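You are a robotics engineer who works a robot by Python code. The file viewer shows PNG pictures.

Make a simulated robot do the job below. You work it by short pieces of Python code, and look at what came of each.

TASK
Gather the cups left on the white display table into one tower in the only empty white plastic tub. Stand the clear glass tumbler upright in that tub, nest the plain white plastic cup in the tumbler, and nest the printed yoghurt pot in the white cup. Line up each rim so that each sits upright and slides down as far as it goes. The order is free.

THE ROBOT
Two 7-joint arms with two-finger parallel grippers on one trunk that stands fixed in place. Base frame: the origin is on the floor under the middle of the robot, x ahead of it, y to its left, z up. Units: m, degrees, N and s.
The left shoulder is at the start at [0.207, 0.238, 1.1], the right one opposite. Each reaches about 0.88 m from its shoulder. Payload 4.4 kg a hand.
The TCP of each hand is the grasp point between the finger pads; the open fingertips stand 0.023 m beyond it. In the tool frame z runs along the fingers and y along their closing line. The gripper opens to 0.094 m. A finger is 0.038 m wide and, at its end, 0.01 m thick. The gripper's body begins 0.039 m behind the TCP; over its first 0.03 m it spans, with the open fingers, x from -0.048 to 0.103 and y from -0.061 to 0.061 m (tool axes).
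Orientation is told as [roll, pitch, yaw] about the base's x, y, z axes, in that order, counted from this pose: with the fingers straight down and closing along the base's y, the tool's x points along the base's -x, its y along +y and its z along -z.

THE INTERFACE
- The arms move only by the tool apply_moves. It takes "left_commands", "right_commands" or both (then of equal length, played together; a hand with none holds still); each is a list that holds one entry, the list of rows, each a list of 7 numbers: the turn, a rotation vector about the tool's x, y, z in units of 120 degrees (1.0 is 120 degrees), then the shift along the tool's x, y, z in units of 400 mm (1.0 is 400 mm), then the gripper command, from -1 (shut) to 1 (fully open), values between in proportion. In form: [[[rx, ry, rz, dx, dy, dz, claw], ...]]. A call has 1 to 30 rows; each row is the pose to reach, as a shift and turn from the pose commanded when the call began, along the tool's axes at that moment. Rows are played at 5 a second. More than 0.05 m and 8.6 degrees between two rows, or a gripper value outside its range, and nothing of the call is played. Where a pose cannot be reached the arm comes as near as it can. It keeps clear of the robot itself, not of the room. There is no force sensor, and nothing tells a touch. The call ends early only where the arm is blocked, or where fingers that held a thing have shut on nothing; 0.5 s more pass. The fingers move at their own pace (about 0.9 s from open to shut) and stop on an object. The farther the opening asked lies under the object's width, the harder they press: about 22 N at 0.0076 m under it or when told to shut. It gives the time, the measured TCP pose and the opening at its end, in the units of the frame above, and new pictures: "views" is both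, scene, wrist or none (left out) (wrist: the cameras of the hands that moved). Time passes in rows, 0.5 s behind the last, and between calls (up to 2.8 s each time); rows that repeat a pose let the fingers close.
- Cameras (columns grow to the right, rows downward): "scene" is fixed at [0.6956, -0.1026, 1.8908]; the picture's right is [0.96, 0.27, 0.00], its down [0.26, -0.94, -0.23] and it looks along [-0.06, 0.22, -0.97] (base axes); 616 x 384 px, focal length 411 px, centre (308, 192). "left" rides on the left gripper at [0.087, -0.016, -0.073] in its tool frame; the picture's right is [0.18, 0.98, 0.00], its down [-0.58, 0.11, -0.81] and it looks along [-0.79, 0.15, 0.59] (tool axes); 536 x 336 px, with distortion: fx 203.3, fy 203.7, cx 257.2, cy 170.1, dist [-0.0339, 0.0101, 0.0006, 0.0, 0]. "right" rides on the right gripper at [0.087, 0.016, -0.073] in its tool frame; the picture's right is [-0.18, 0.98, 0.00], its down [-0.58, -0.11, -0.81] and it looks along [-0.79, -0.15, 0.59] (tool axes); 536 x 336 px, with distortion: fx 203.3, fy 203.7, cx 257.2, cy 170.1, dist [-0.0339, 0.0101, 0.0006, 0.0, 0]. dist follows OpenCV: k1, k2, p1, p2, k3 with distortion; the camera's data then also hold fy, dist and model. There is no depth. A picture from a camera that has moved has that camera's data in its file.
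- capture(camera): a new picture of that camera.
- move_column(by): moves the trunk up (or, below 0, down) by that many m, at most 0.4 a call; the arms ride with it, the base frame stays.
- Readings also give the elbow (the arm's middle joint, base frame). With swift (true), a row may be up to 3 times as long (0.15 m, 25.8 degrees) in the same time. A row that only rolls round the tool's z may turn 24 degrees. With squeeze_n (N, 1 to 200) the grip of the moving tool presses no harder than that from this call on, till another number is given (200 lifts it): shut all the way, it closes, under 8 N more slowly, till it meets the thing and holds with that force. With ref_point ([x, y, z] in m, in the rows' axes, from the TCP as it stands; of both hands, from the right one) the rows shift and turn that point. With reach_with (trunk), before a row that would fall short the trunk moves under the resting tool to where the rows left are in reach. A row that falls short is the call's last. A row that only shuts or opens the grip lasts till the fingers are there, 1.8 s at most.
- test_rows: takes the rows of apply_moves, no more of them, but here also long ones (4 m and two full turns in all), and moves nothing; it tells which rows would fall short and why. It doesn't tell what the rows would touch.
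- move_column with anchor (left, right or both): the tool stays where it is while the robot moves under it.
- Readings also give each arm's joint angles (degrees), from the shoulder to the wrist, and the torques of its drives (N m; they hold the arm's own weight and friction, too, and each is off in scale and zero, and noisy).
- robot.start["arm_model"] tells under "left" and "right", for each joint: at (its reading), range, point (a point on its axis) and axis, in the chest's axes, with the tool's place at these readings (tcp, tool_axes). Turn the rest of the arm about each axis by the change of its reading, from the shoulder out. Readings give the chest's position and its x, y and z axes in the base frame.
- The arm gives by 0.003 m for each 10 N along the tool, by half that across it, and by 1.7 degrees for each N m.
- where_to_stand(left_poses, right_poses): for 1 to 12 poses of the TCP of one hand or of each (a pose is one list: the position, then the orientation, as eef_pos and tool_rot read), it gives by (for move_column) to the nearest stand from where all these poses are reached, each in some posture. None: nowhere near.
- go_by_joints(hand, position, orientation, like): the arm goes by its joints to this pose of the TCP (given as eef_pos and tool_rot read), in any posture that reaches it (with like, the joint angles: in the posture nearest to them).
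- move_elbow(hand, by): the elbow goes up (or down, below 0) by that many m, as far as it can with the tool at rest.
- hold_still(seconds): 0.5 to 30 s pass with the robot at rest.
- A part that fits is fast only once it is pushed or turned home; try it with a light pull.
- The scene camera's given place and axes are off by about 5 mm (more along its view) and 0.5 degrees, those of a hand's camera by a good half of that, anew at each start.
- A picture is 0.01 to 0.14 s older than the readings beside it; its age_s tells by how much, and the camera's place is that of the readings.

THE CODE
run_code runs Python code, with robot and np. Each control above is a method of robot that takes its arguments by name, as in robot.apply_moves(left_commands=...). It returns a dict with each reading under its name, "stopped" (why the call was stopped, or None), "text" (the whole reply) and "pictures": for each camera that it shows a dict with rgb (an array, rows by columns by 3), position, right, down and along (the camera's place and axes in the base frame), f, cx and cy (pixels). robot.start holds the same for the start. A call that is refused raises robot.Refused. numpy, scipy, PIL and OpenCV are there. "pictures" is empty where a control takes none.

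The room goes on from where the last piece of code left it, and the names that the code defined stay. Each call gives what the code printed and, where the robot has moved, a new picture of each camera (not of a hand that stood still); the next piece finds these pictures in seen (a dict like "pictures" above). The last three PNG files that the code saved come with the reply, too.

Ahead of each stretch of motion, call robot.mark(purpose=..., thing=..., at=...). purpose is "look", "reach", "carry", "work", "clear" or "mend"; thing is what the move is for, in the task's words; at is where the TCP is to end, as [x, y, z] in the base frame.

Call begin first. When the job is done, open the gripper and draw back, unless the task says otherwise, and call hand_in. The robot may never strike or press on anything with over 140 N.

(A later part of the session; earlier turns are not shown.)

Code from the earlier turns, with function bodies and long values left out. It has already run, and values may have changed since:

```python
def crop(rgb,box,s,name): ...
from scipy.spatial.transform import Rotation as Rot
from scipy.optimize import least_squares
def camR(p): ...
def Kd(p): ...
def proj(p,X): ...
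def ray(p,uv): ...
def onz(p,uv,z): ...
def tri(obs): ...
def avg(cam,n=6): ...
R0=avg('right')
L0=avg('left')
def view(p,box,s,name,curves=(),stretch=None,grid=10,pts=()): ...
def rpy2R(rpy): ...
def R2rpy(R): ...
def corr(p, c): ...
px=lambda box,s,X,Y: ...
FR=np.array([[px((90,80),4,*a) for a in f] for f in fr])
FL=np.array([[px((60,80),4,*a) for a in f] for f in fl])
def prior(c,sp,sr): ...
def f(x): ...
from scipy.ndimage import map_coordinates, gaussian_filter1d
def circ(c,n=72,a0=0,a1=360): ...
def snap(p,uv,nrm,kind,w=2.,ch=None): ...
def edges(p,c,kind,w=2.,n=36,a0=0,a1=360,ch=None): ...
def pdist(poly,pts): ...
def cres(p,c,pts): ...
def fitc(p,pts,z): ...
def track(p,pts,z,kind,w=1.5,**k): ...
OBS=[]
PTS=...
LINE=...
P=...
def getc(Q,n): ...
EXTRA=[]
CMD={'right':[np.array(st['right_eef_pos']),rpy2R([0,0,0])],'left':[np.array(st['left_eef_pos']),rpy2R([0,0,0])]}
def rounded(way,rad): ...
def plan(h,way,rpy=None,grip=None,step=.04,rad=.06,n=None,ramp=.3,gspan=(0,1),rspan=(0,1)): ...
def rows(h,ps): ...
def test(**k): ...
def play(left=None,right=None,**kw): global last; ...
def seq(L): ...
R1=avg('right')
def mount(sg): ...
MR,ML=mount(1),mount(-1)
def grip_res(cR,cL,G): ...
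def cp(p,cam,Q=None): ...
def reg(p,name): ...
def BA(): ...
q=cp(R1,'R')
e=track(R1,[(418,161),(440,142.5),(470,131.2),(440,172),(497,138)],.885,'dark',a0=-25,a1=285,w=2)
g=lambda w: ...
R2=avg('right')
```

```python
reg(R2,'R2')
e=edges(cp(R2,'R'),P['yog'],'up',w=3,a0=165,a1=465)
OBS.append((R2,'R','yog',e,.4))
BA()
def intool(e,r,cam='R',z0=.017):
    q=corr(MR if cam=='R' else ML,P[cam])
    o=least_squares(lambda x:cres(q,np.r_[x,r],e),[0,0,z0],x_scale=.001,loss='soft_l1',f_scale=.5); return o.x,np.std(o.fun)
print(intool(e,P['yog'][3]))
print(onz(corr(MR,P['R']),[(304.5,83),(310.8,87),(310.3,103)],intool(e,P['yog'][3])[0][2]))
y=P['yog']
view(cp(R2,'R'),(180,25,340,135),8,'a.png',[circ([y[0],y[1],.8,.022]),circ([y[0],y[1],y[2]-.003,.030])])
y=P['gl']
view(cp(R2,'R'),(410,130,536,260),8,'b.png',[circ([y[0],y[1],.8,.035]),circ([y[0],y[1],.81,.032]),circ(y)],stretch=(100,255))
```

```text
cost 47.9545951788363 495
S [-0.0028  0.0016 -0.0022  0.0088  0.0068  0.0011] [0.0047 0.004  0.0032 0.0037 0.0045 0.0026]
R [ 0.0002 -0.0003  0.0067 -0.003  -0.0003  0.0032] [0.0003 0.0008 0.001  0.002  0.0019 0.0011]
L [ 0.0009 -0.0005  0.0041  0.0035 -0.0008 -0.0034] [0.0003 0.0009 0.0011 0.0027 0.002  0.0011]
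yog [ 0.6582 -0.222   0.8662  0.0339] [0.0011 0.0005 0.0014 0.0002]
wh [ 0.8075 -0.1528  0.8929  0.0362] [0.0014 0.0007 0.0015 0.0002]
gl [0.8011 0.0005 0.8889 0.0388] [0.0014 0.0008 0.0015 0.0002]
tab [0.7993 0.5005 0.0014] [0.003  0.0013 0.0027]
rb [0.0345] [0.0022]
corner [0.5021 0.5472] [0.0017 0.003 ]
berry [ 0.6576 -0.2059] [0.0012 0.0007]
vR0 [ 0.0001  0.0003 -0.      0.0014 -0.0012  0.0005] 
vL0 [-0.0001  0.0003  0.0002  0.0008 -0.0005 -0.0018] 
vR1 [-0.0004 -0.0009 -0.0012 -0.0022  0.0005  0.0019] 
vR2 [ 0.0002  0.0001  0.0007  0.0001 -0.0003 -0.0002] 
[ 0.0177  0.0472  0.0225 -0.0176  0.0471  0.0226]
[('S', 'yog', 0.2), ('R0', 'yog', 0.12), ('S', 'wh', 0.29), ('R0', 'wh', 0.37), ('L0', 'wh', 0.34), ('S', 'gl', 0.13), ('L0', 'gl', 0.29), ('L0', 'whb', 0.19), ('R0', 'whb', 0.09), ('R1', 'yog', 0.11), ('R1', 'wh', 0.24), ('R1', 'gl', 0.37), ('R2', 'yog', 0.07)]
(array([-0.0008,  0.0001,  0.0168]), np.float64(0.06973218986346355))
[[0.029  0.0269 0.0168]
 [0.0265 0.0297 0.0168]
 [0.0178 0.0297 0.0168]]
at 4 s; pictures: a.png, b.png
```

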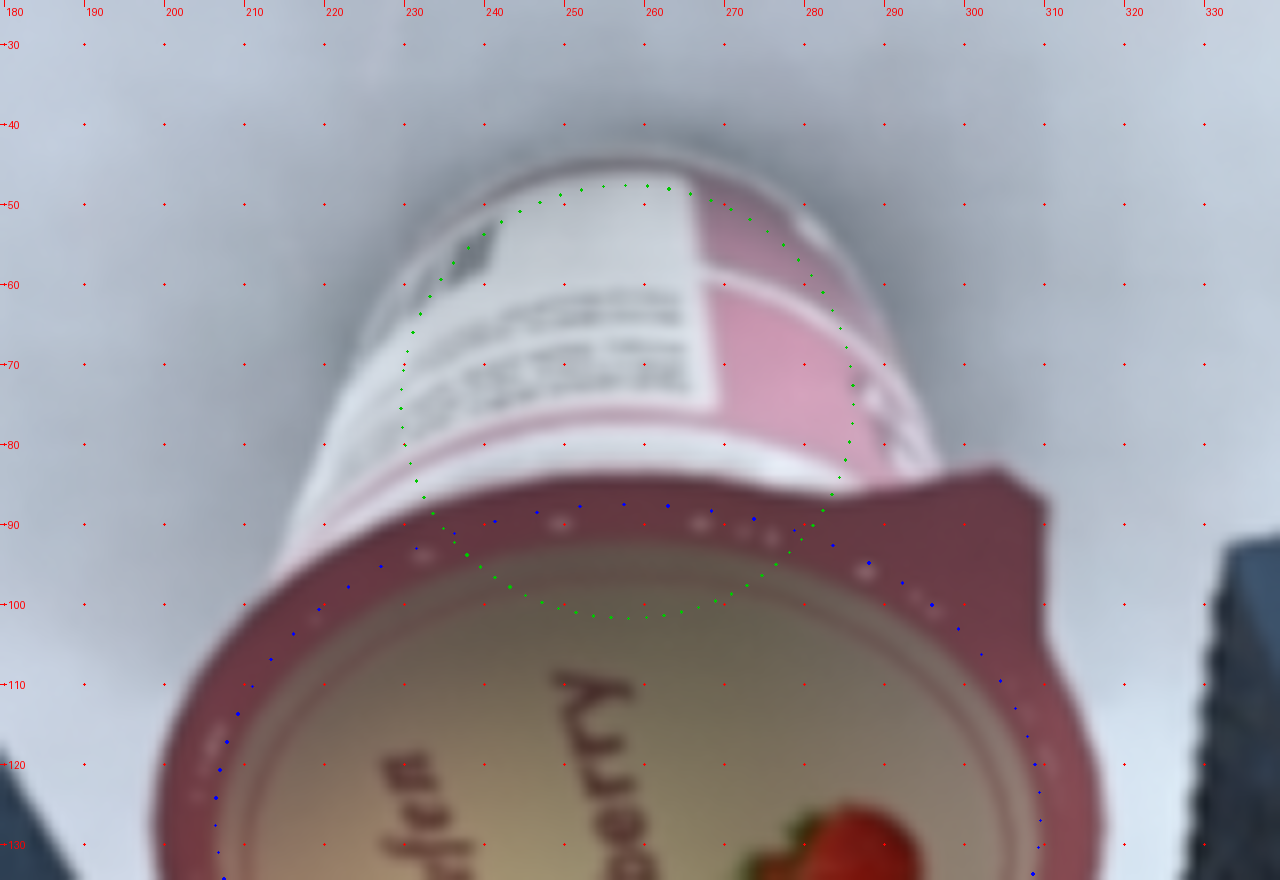

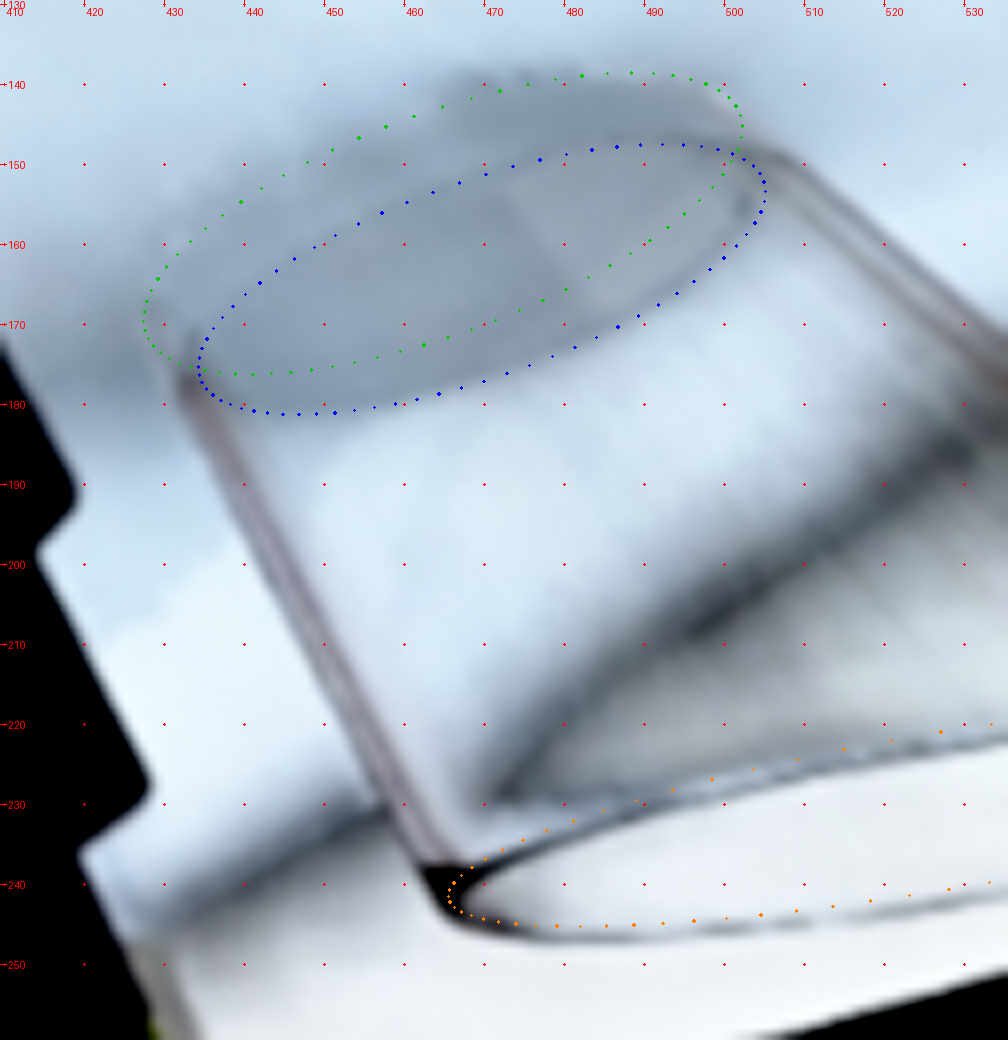

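```python
def hold(h,gr,n=1): return [(CMD[h][0].copy(),CMD[h][1].copy(),gr)]*n
play(right=hold('right',-1.),squeeze_n=10)
R3=avg('right',3)
e=edges(cp(R3,'R'),P['yog'],'up',w=3,a0=165,a1=465)
print(intool(e,P['yog'][3]))
view(cp(R3,'R'),(130,30,410,220),5,'a.png',[circ(P['yog'])],grid=20)
```

```text
right cmd [ 0.6597 -0.2225  0.883 ] [0. 0. 0.] 1 rows
t: 5.8
left_eef_pos: [0.5283, 0.2374, 1.1279]
left_tool_rot: [0.0, 0.0, 0.0]
left_finger_gap: 0.0941
left_joint angles: [96.0, 79.0, -27.0, 127.9, 114.4, -115.1, 78.0]
left_joint torques: [14.4, 8.13, 7.26, -4.42, 0.07, 0.08, 0.03]
left_elbow: [0.4384, 0.5306, 1.1299]
right_eef_pos: [0.6565, -0.2217, 0.8823]
right_tool_rot: [-0.1, 0.1, -0.1]
right_finger_gap: 0.0671
right_joint angles: [92.8, 72.4, -65.4, 112.1, -95.0, 84.8, -118.5]
right_joint torques: [19.23, 10.8, 11.23, -0.01, -0.14, 0.02, -0.09]
right_elbow: [0.4658, -0.5094, 1.0786]
right joints allow a turn about the tool's z of: [290.0, -50.0]
trunk travel left (down, up): [-0.109, 0.28]
chest position: [0.158, -0.0002, 1.1013]
chest axes: [[0.8692, 0.0, -0.4944], [0.0, 1.0, 0.0], [0.4944, 0.0, 0.8692]]
(array([-0.0006, -0.0002,  0.0159]), np.float64(1.2900183483333574))
at 6 s; pictures: scene, right, a.png
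```

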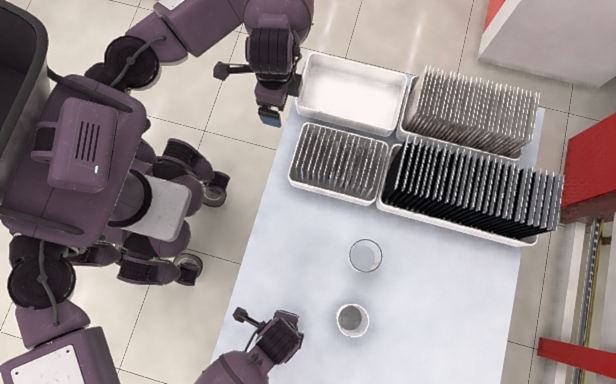

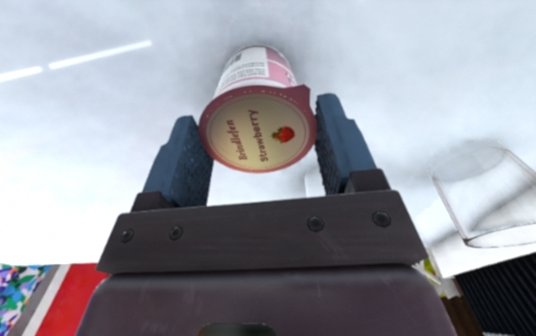

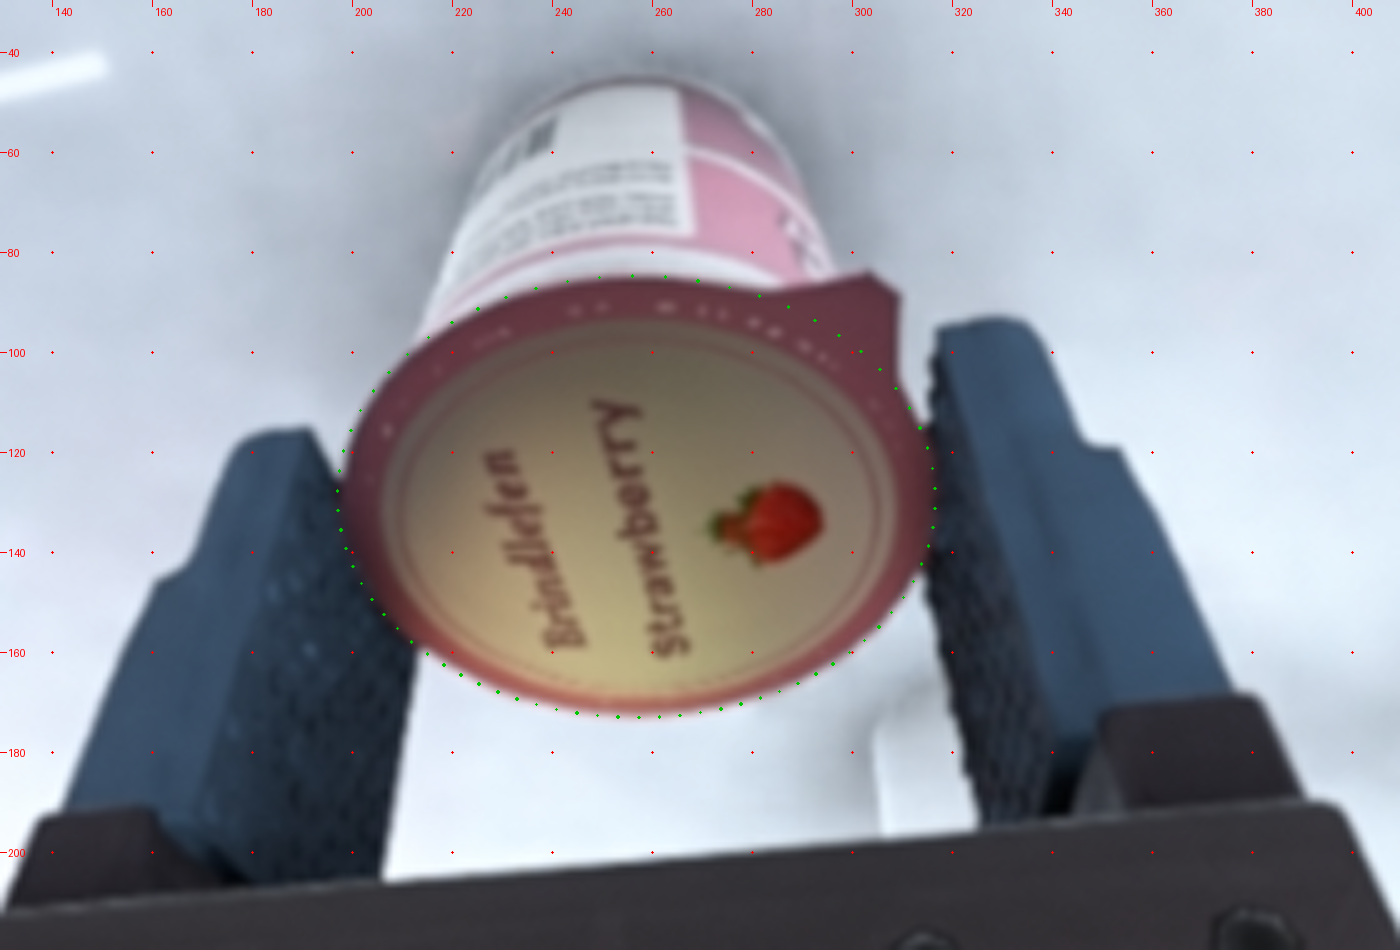

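```python
robot.mark(purpose='carry',thing='printed yoghurt pot',at=[.807,-.153,.917])
a=CMD['right'][0]
play(right=plan('right',[[a[0],a[1],1.008],[.8088,-.1533,1.008],[.8088,-.1533,.988]],rad=[.075,.02],step=.032))
R4=avg('right');reg(R4,'R4')
print({k:R4[k] for k in ('position','right','down','along')})
view(cp(R4,'R'),(170,10,350,185),7,'a.png',[circ(P['wh'])],grid=20)
```

```text
right cmd [ 0.8088 -0.1533  0.988 ] [0. 0. 0.] 13 rows
t: 9.0
left_eef_pos: [0.5286, 0.2373, 1.1278]
left_tool_rot: [0.0, 0.0, 0.0]
left_finger_gap: 0.0941
left_joint angles: [96.0, 79.0, -27.0, 127.9, 114.4, -115.1, 78.1]
left_joint torques: [14.4, 7.67, 6.74, -4.41, 0.05, 0.07, 0.04]
left_elbow: [0.436, 0.5354, 1.1323]
right_eef_pos: [0.8082, -0.1532, 0.9874]
right_tool_rot: [-0.1, 0.1, -0.1]
right_finger_gap: 0.0672
right_joint angles: [110.1, 52.6, -65.0, 75.8, -91.5, 96.6, -132.3]
right_joint torques: [27.57, 8.91, 11.76, 0.0, -0.18, 0.04, -0.04]
right_elbow: [0.5521, -0.3838, 1.1107]
right joints allow a turn about the tool's z of: [300.0, -40.0]
trunk travel left (down, up): [-0.109, 0.28]
chest position: [0.16, -0.0002, 1.1006]
chest axes: [[0.8688, 0.0, -0.4953], [0.0, 1.0, 0.0001], [0.4953, 0.0, 0.8688]]
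{'position': array([ 0.7219, -0.1357,  1.0589]), 'right': array([0.1849, 0.9828, 0.0002]), 'down': array([ 0.5822, -0.1097,  0.8056]), 'along': array([ 0.7917, -0.1489, -0.5925])}
at 9 s; pictures: scene, right, a.png
```

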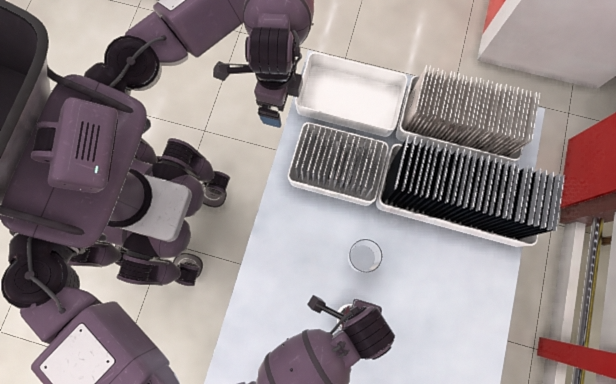

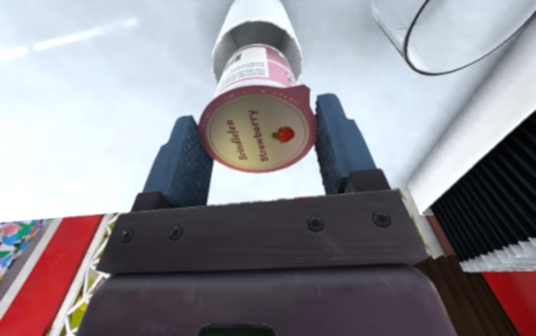

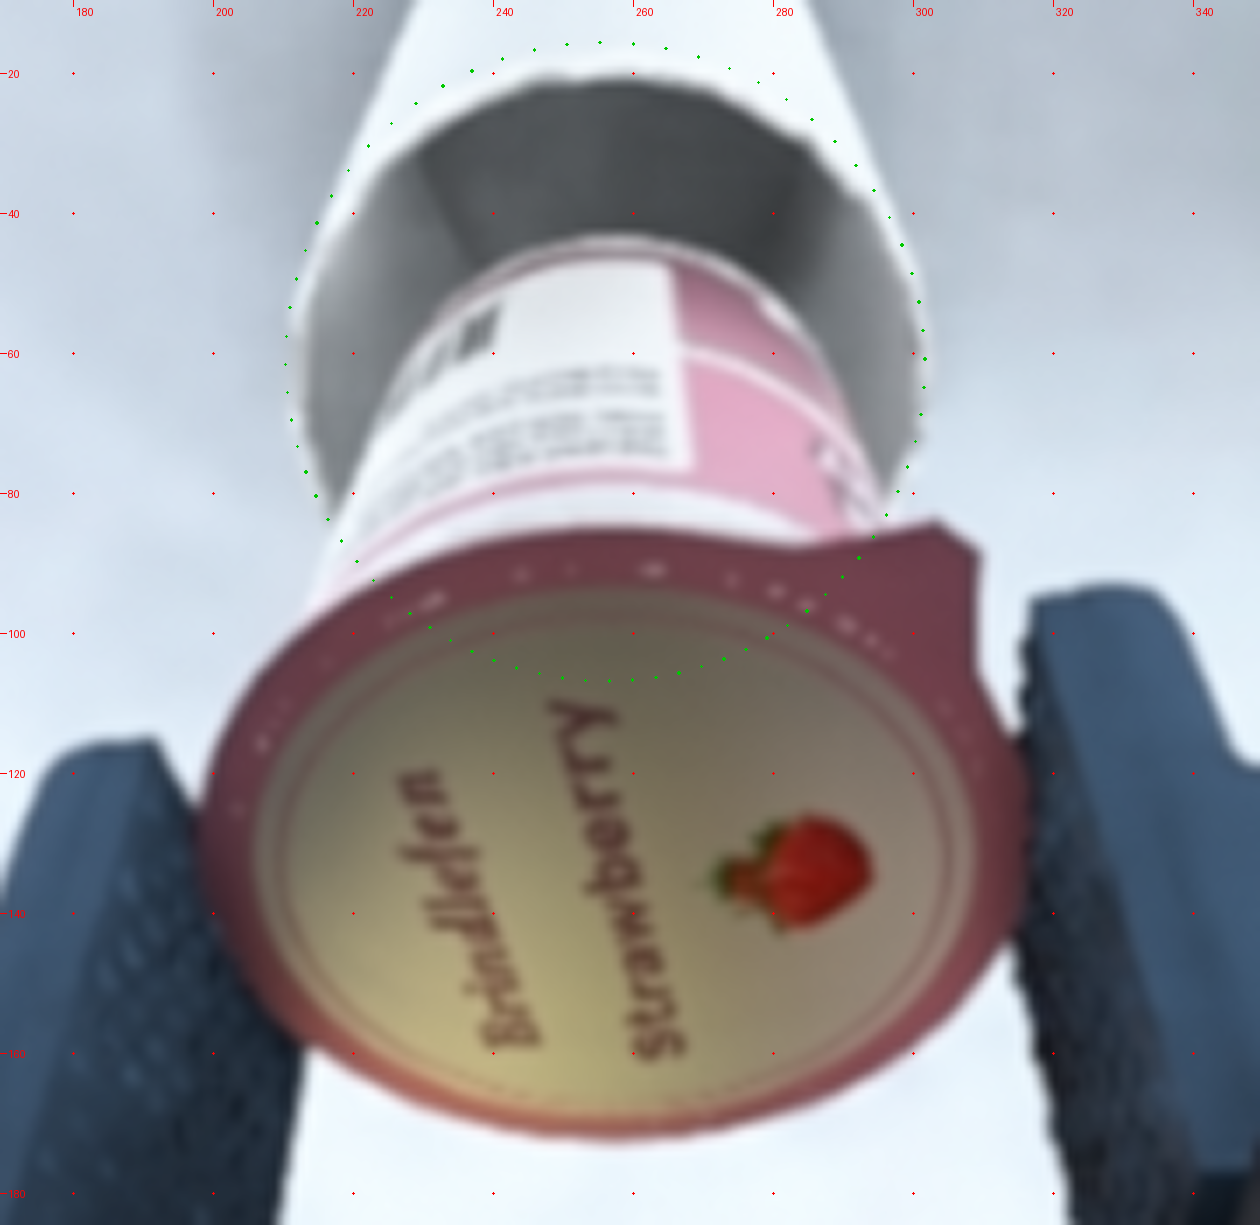

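```python
q=cp(R4,'R')
ew=track(q,[(212.5,62),(228,31),(258,21),(285,30.5),(300.5,60)],.893,'up',w=2,a0=70,a1=290)
eg=track(q,[(405,50),(412,67),(430,74),(480,58),(516,33),(417,15)],.889,'dark',w=3,a0=-150,a1=50)
view(q,(360,0,536,90),8,'a.png',[circ(P['gl'])],pts=[eg],grid=20)
P['wi']=np.array([.035])
def getc(Q,n):
    if n=='whb': return np.r_[Q['wh'][:2],Q['tab'][0],Q['rb'][0]]
    if n=='whi': return np.r_[Q['wh'][:3],Q['wi'][0]]
    return Q[n]
OBS.append((R4,'R','whi',ew,.7));OBS.append((R4,'R','gl',eg,.7))
OBS.append((R2,'R','gl',np.array([px((410,130),8,*a) for a in [(450,900),(500,865),(600,825),(750,785),(900,757),(1000,742),(500,932),(600,939),(750,930),(900,911),(1000,895)]]),.6))
EXTRA.append(lambda Q:(Q['yog'][3]-.0338)/.0002)
BA()
# pot in the tool frame
qm=corr(dict(MR,rgb=R4['rgb']),P['R'])
def potpose(pic):
    qm=corr(dict(MR,rgb=pic['rgb']),P['R']); c=np.array([-.0007,0,.0162,.0339])
    e=np.r_[edges(qm,c,'up',w=2.5,a0=-70,a1=15,n=15),edges(qm,c,'up',w=2.5,a0=115,a1=235,n=20)]
    return intool(e,P['yog'][3])
print('pot',potpose(R4)); print('cup',intool(ew,P['wi'][0],z0=.095))
view(cp(R4,'R'),(190,0,330,100),9,'b.png',[circ(getc(P,'whi'))],pts=[ew],stretch=(200,255))
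```

```text
up [ 0.8089 -0.1524  0.893   0.035 ] 0.61
dark [0.801  0.     0.889  0.0392] 0.94
cost 88.6117988384829 585
S [-0.0019  0.0024 -0.0023  0.0084  0.007   0.002 ] [0.0045 0.0039 0.0028 0.0037 0.0043 0.0024]
R [ 0.0004 -0.0003  0.0066 -0.003   0.0013  0.003 ] [0.0003 0.0008 0.001  0.002  0.0018 0.001 ]
L [ 0.0007 -0.0006  0.004   0.0041 -0.0023 -0.003 ] [0.0003 0.0009 0.0011 0.0026 0.0019 0.001 ]
yog [ 0.6593 -0.2222  0.865   0.034 ] [0.001  0.0005 0.0013 0.0001]
wh [ 0.8089 -0.1527  0.8925  0.0363] [0.0011 0.0005 0.0014 0.0002]
gl [0.802  0.0003 0.8886 0.0389] [0.0011 0.0007 0.0013 0.0002]
tab [0.7981 0.5011 0.0007] [0.0029 0.0013 0.0027]
rb [0.0342] [0.0022]
corner [0.5021 0.5481] [0.0017 0.0028]
berry [ 0.6587 -0.206 ] [0.0011 0.0006]
vR0 [ 0.0002  0.0003 -0.0001  0.0016 -0.0021  0.0005] 
vL0 [-0.0002  0.0002  0.0003  0.001  -0.0007 -0.0016] 
vR1 [-0.0004 -0.0008 -0.0007 -0.0013  0.      0.0018] 
vR2 [ 0.0003 -0.0001  0.0017 -0.0005 -0.      0.0026] 
vR4 [-0.0001  0.0002 -0.0006 -0.0001  0.0013 -0.0016] 
wi [0.0351] [0.0002]
[ 0.0177  0.0473  0.0225 -0.0176  0.0471  0.0226]
[('S', 'yog', 0.19), ('R0', 'yog', 0.12), ('S', 'wh', 0.31), ('R0', 'wh', 0.4), ('L0', 'wh', 0.34), ('S', 'gl', 0.16), ('L0', 'gl', 0.35), ('L0', 'whb', 0.25), ('R0', 'whb', 0.21), ('R1', 'yog', 0.1), ('R1', 'wh', 0.27), ('R1', 'gl', 0.36), ('R2', 'yog', 0.09), ('R4', 'whi', 0.62), ('R4', 'gl', 1.03), ('R2', 'gl', 0.24)]
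pot (array([-0.0014, -0.0005,  0.0167]), np.float64(0.4863068615762981))
cup (array([-0.0003, -0.0008,  0.093 ]), np.float64(0.6086817374127769))
at 9 s; pictures: a.png, b.png
```

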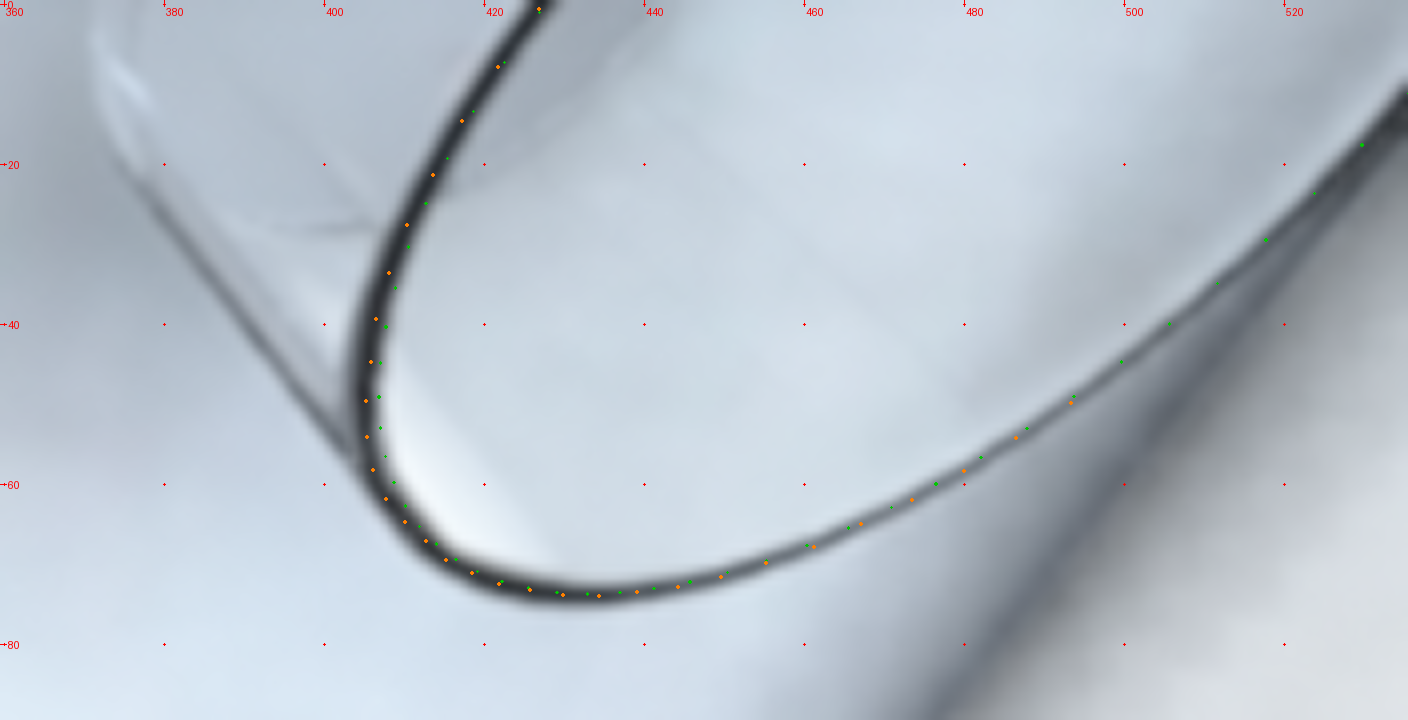

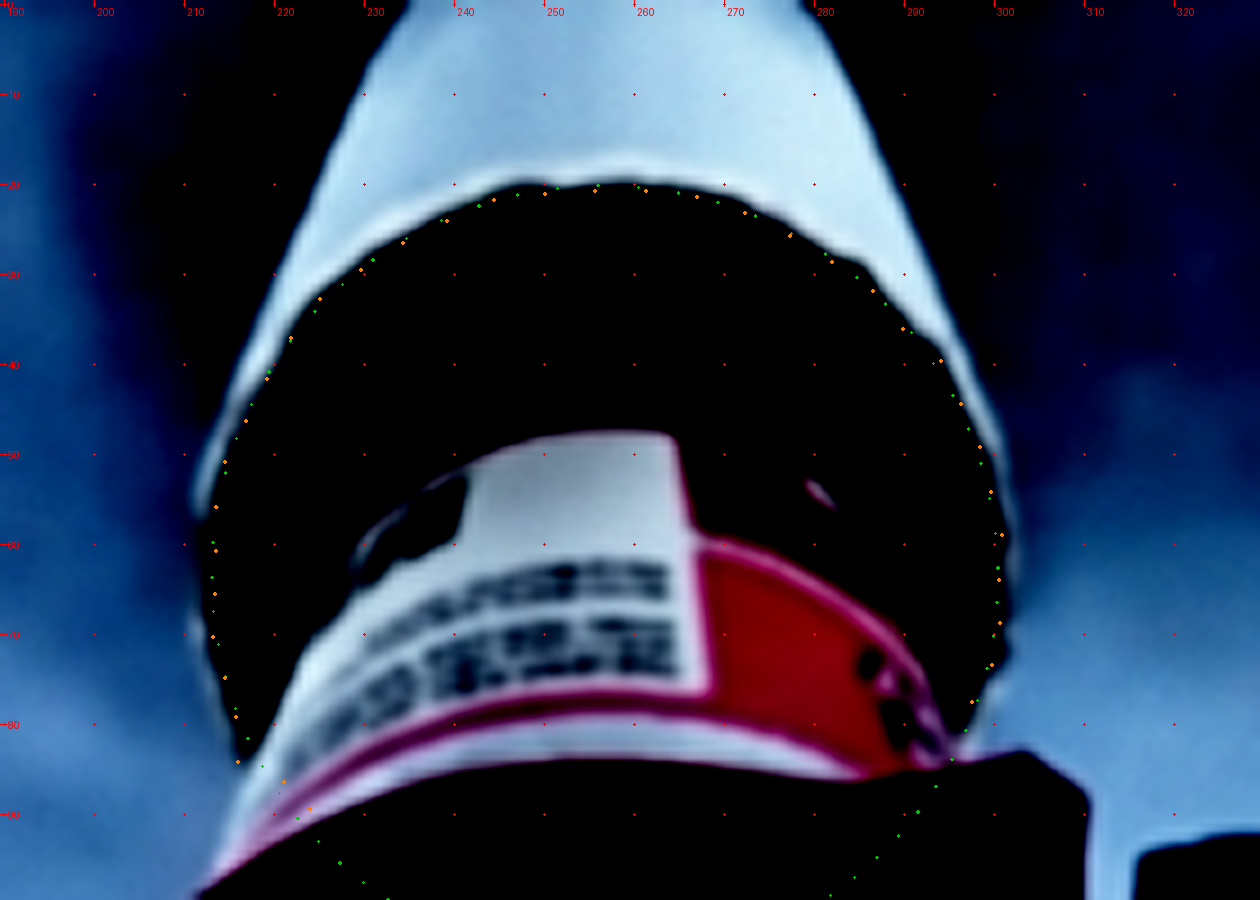

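```python
play(right=plan('right',[[.8080,-.1537,.926]],step=.016))
R5=avg('right');reg(R5,'R5')
print({k:R5[k] for k in ('position','right','down','along')})
print('pot',potpose(R5))
view(cp(R5,'R'),(170,10,350,185),7,'a.png',[circ(getc(P,'whi'))],grid=20)
```

```text
right cmd [ 0.808  -0.1537  0.926 ] [0. 0. 0.] 6 rows
t: 10.5
left_eef_pos: [0.5284, 0.2374, 1.128]
left_tool_rot: [0.0, 0.0, 0.0]
left_finger_gap: 0.0941
left_joint angles: [96.0, 79.0, -26.9, 127.9, 114.4, -115.1, 78.1]
left_joint torques: [14.31, 8.64, 6.71, -4.28, 0.01, 0.06, 0.03]
left_elbow: [0.436, 0.5354, 1.1323]
right_eef_pos: [0.8059, -0.154, 0.9254]
right_tool_rot: [-0.1, 0.1, 0.0]
right_finger_gap: 0.0672
right_joint angles: [105.3, 51.9, -66.5, 76.8, -94.2, 91.5, -132.1]
right_joint torques: [27.85, 10.23, 11.7, 0.1, -0.2, 0.0, -0.01]
right_elbow: [0.5498, -0.3876, 1.0814]
right joints allow a turn about the tool's z of: [300.0, -40.0]
trunk travel left (down, up): [-0.109, 0.28]
chest position: [0.1599, -0.0001, 1.1006]
chest axes: [[0.8688, 0.0, -0.4952], [0.0, 1.0, 0.0], [0.4952, 0.0, 0.8688]]
{'position': array([ 0.718 , -0.1389,  0.9976]), 'right': array([0.1841, 0.9829, 0.0007]), 'down': array([ 0.5824, -0.1097,  0.8055]), 'along': array([ 0.7918, -0.1479, -0.5926])}
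pot (array([-0.0013, -0.0005,  0.0166]), np.float64(0.7733607035841402))
at 11 s; pictures: scene, right, a.png
```

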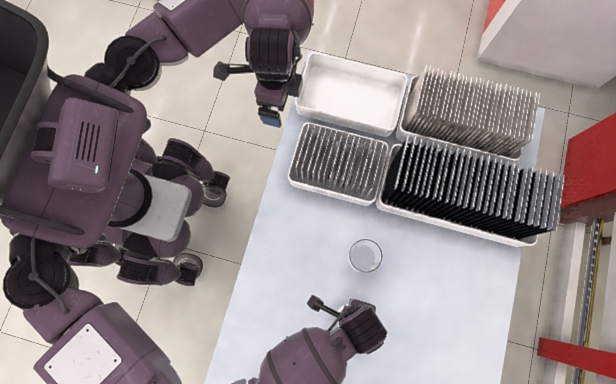

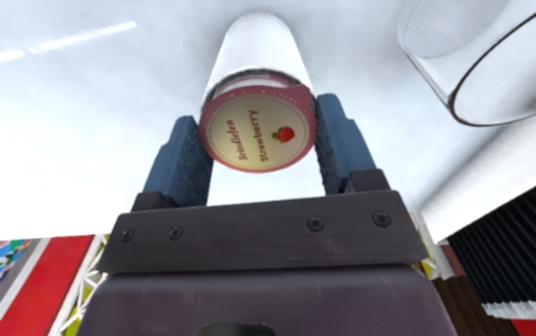

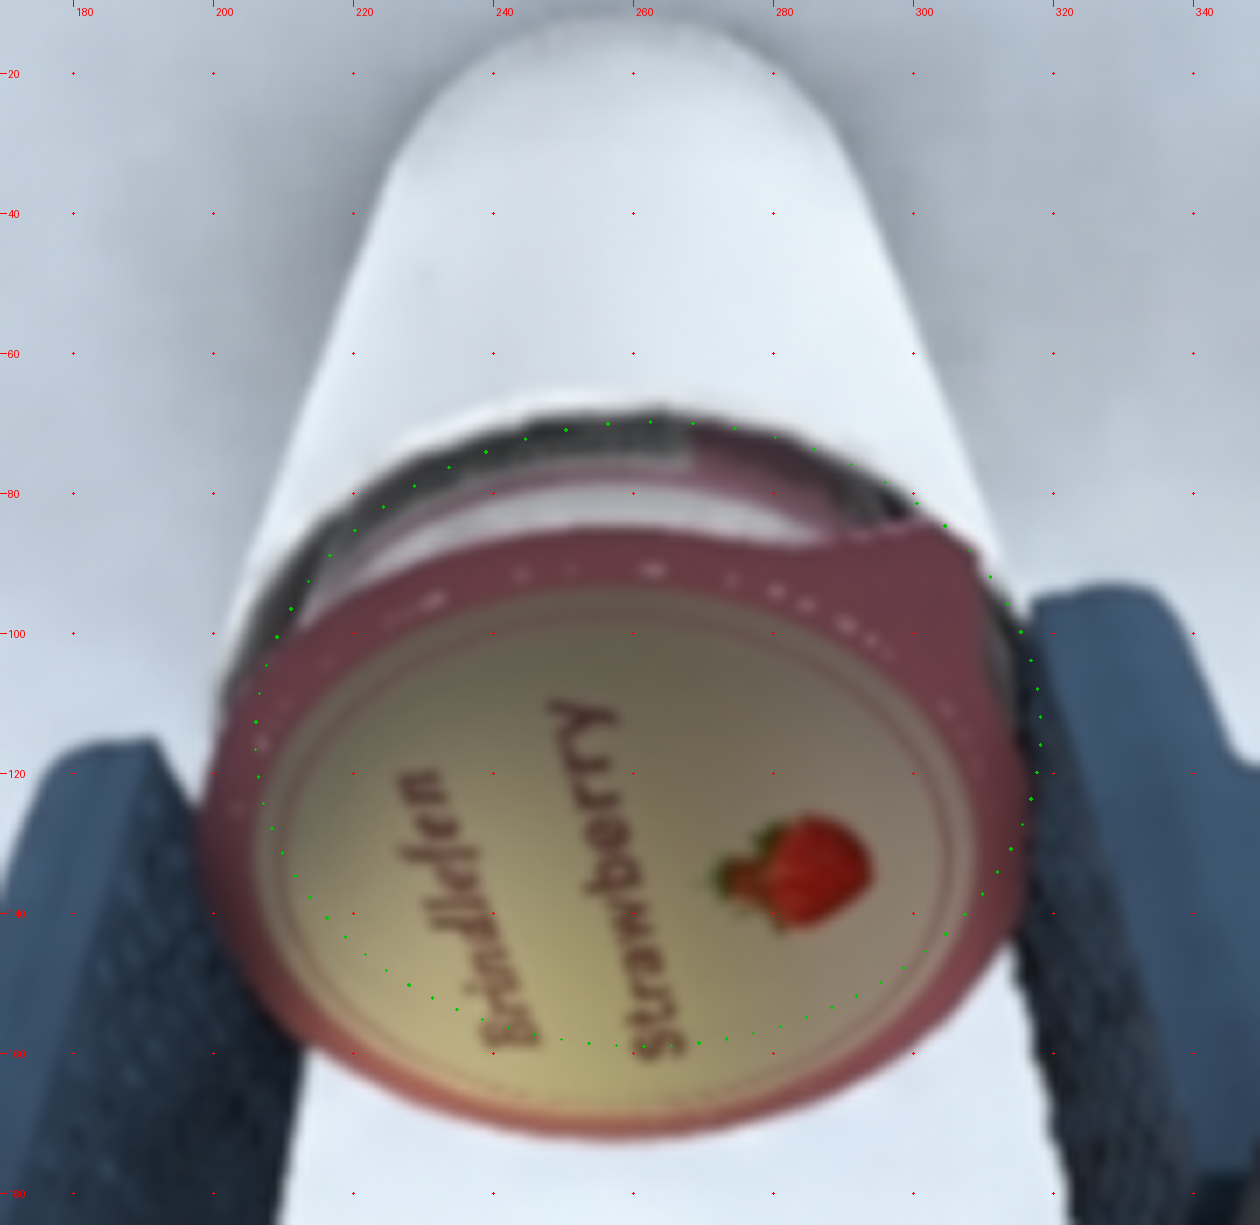

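```python
TM=lambda pic,cam='R':corr(dict(MR if cam=='R' else ML,rgb=pic['rgb']),P[cam])
qm=TM(R5)
c=np.array([-.001,-.0005,.031,.0351])
e=edges(qm,c,'up',w=3,a0=-72,a1=38,n=30)
print(intool(e,.0351,z0=.031))
for z in (.029,.031,.033):
    o=least_squares(lambda x:cres(qm,np.r_[x,z,.0351],e),[0,0],x_scale=.001); print(z,o.x,np.std(o.fun),fitc(qm,e,z))
eg=edges(cp(R5,'R'),P['gl'],'dark',w=7,a0=-170,a1=20)
print('glass in tool',intool(eg,P['gl'][3],z0=.035),fitc(qm,eg,.035))
view(qm,(180,0,340,130),8,'a.png',[circ(c),circ([-.001,-.0005,.031,.0372]),circ([-.001,-.0005,.124,.032])],pts=[[],e],grid=20)
view(cp(R5,'R'),(380,0,536,140),7,'b.png',[circ(P['gl'])],pts=[eg],grid=20)
```

```text
(array([-0.0004,  0.001 ,  0.0273]), np.float64(0.24075716233957134))
0.029 [-0.0012  0.0005] 0.2967821683042794 [-0.002   0.0007  0.029   0.0358]
0.031 [-0.0022 -0.    ] 0.43796226442786695 [-0.0037  0.0004  0.031   0.0365]
0.033 [-0.0031 -0.0005] 0.6090383454312623 [-0.0054  0.0001  0.033   0.0373]
glass in tool (array([-0.0004,  0.1585,  0.0404]), np.float64(2.1016098037680733)) [0.0034 0.1519 0.035  0.0374]
at 11 s; pictures: a.png, b.png
```

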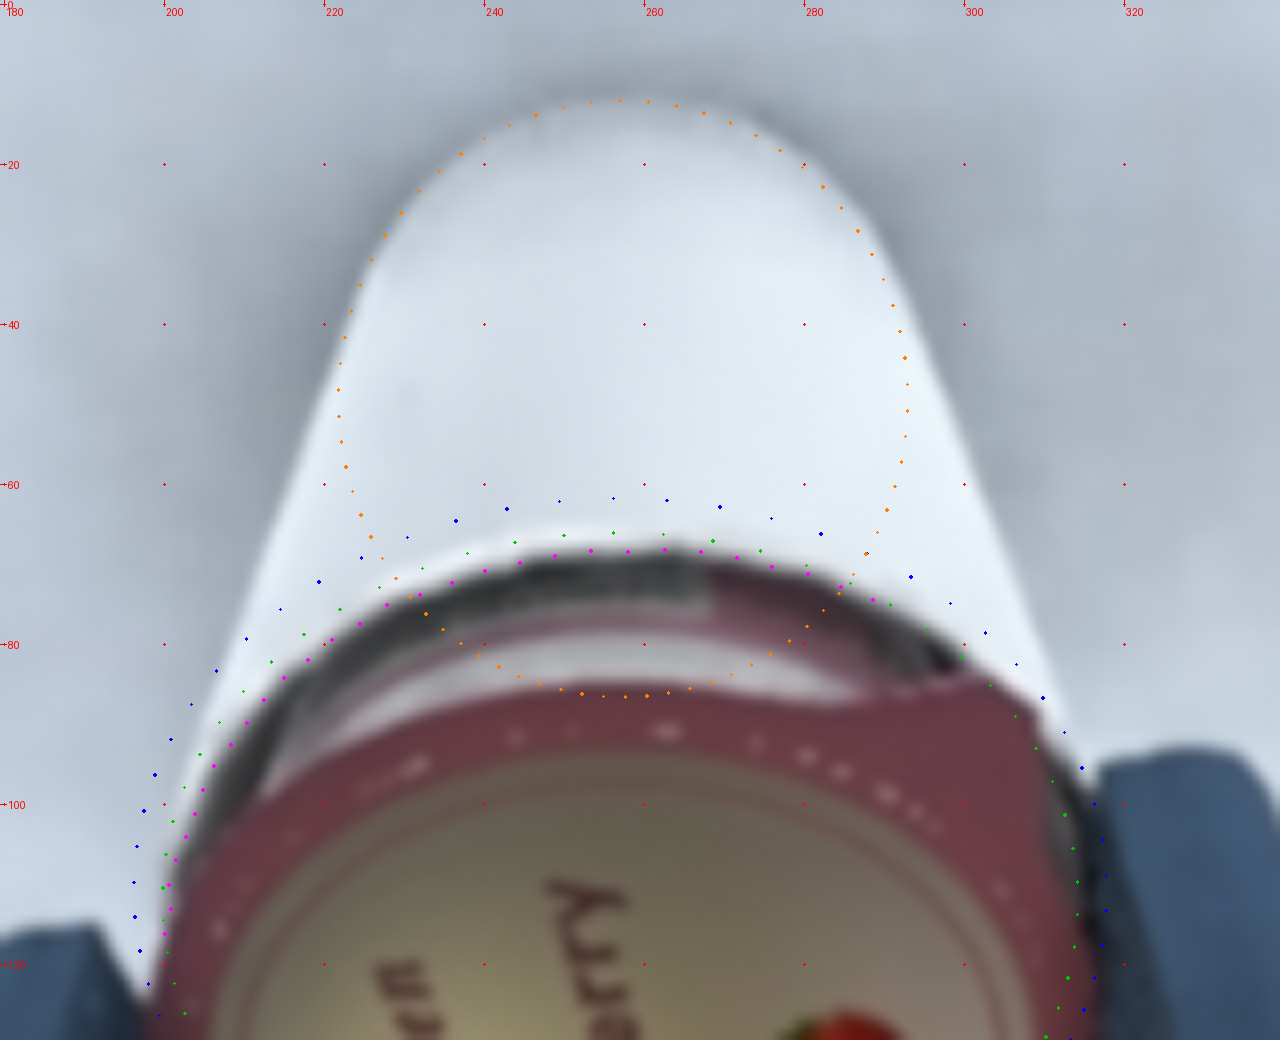

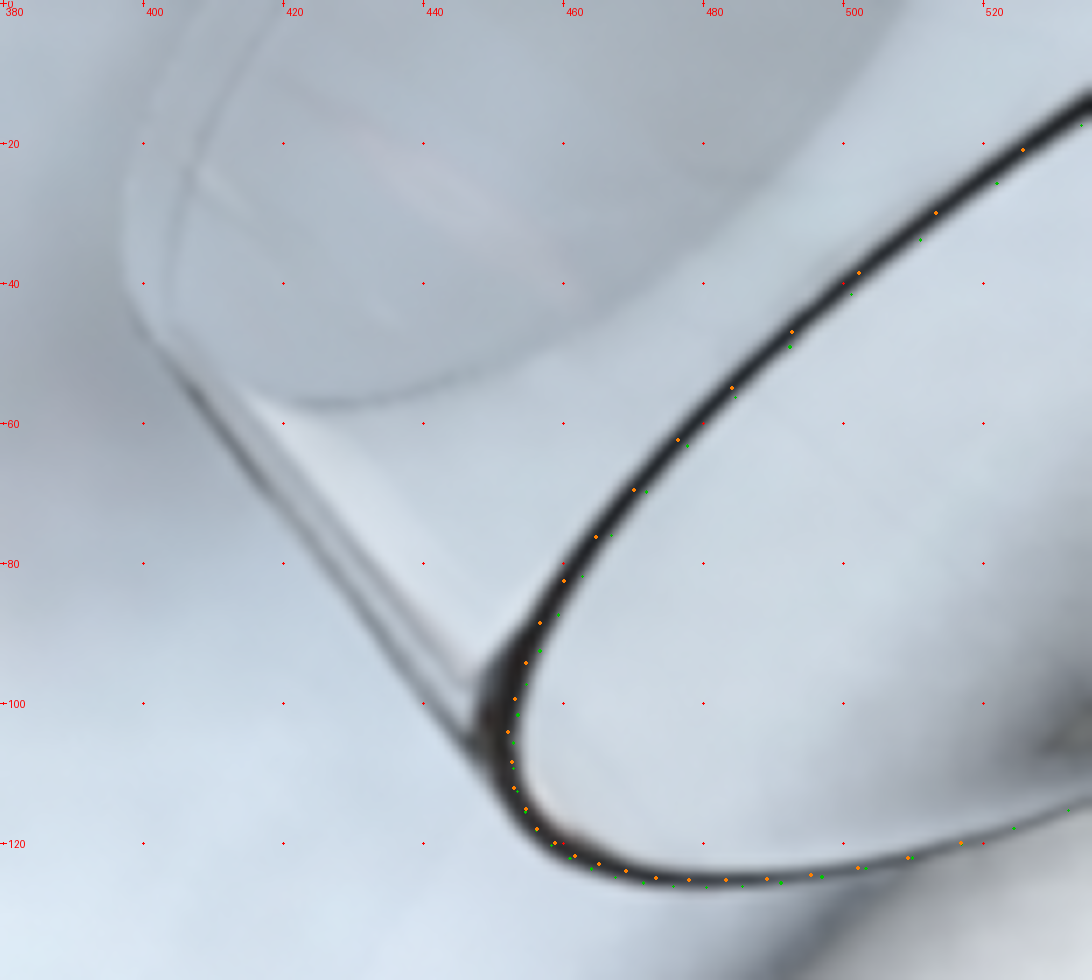

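```python
ps=plan('right',[[.8085,-.1531,.920]],n=2)
ps+=[(ps[-1][0],ps[-1][1],g(.088))]
play(right=ps)
R6=avg('right');reg(R6,'R6')
view(cp(R6,'R'),(170,10,350,185),7,'a.png',[],grid=20)
```

```text
right cmd [ 0.8085 -0.1531  0.92  ] [0. 0. 0.] 3 rows
t: 11.7
left_eef_pos: [0.5285, 0.2373, 1.1275]
left_tool_rot: [0.0, 0.0, 0.0]
left_finger_gap: 0.0941
left_joint angles: [96.0, 79.0, -27.0, 127.9, 114.4, -115.1, 78.1]
left_joint torques: [15.16, 7.86, 7.04, -4.29, 0.14, 0.03, 0.07]
left_elbow: [0.436, 0.5354, 1.1323]
right_eef_pos: [0.806, -0.1517, 0.9192]
right_tool_rot: [-0.1, 0.2, -0.1]
right_finger_gap: 0.088
right_joint angles: [105.0, 51.4, -66.6, 76.1, -94.5, 91.1, -132.3]
right_joint torques: [27.01, 9.84, 11.37, 0.22, -0.18, 0.12, -0.03]
right_elbow: [0.5509, -0.3864, 1.0758]
right joints allow a turn about the tool's z of: [300.0, -40.0]
trunk travel left (down, up): [-0.109, 0.28]
chest position: [0.1599, -0.0001, 1.1006]
chest axes: [[0.8688, 0.0, -0.4951], [0.0, 1.0, 0.0], [0.4951, 0.0, 0.8688]]
at 12 s; pictures: scene, right, a.png
```

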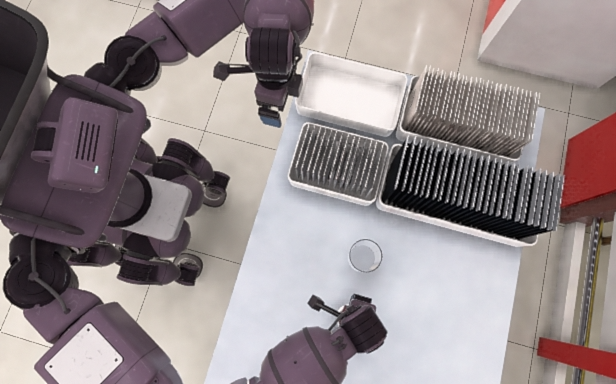

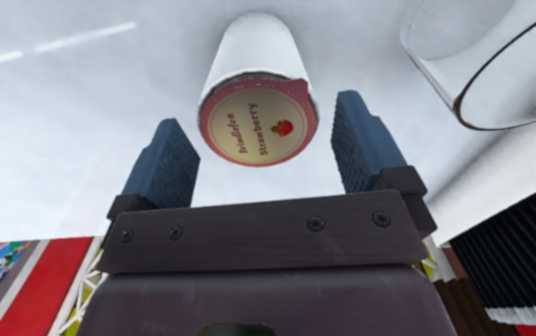

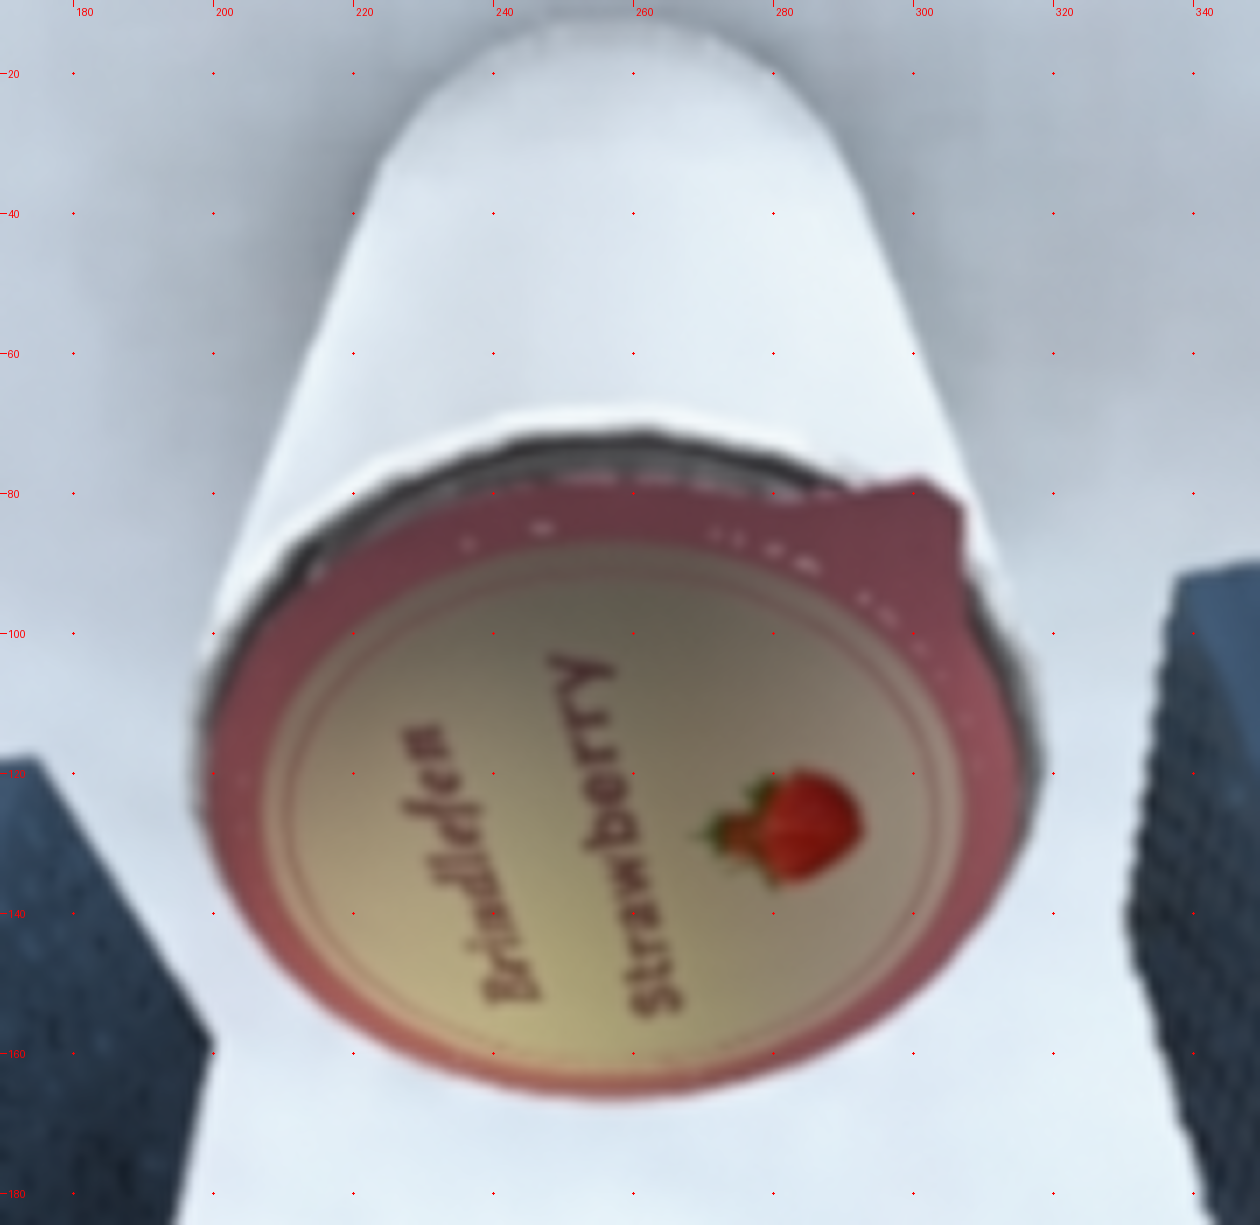

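```python
from scipy.ndimage import gaussian_filter
def feat(pic):
    a=np.asarray(pic['rgb'],float); return gaussian_filter((a[...,0]-a[...,1])/(a[...,0]+a[...,1]),.7)
c2=intool([o for o in OBS if o[0] is R2 and o[2]=='yog'][0][3],.0339)[0]
gx,gy=np.meshgrid(np.arange(-.033,.0331,.0008),np.arange(-.033,.0331,.0008)); m=np.hypot(gx,gy)<.0322
LID=np.c_[gx[m],gy[m],0*gx[m]]
uv=proj(TM(R2),LID+c2); REF=map_coordinates(feat(R2),[uv[:,1],uv[:,0]],order=1)
def lidpose(pic,x0,cam='R'):
    F=feat(pic);qm=TM(pic,cam)
    A=np.c_[REF,np.ones(len(REF)),LID[:,:2],REF[:,None]*LID[:,:2]]
    def f(x):
        uv=proj(qm,Rot.from_rotvec(x[3:]).apply(LID)+x[:3]); v=map_coordinates(F,[uv[:,1],uv[:,0]],order=1)
        return (v-A@np.linalg.lstsq(A,v,rcond=None)[0])/v.std()
    o=least_squares(f,x0,x_scale=[.001]*3+[.02]*3); print(o.x[:3],np.degrees(o.x[3:]),np.std(o.fun)); return o.x
print(c2)
lidpose(R4,[-.001,0,.0165,0,0,0]);lidpose(R5,[-.001,0,.0165,0,0,0]);x6=lidpose(R6,[-.001,0,.021,0,0,0])
qm=TM(R6);c=np.array([-.001,0,.025,.0351])
e=np.r_[edges(qm,c,'up',w=3,a0=-85,a1=25,n=30),edges(qm,c,'up',w=3,a0=65,a1=100,n=10)]
print(intool(e,.0351,z0=.025))
for z in (.022,.024,.026): print(fitc(qm,e,z))
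view(qm,(185,55,330,175),9,'a.png',[],pts=[[],e],grid=20,stretch=(150,255))
L1=avg('left')
view(L1,(10,80,110,160),12,'b.png',[],grid=20)
```

```text
[-0.0008  0.0001  0.0169]
[-0.0005 -0.0003  0.0158] [-0.2455  0.7393 -0.5613] 0.12187069522960922
[-0.0005 -0.0003  0.0158] [-0.1611  0.8029 -0.48  ] 0.12149718200255999
[-0.0008 -0.0005  0.0216] [ 0.1326  0.3517 -0.1296] 0.09948756816187569
(array([0.0007, 0.0002, 0.0225]), np.float64(0.41152874519897503))
[0.0011 0.0003 0.022  0.0349]
[-0.0007 -0.      0.024   0.0357]
[-0.0025 -0.0004  0.026   0.0365]
at 12 s; pictures: a.png, b.png
```

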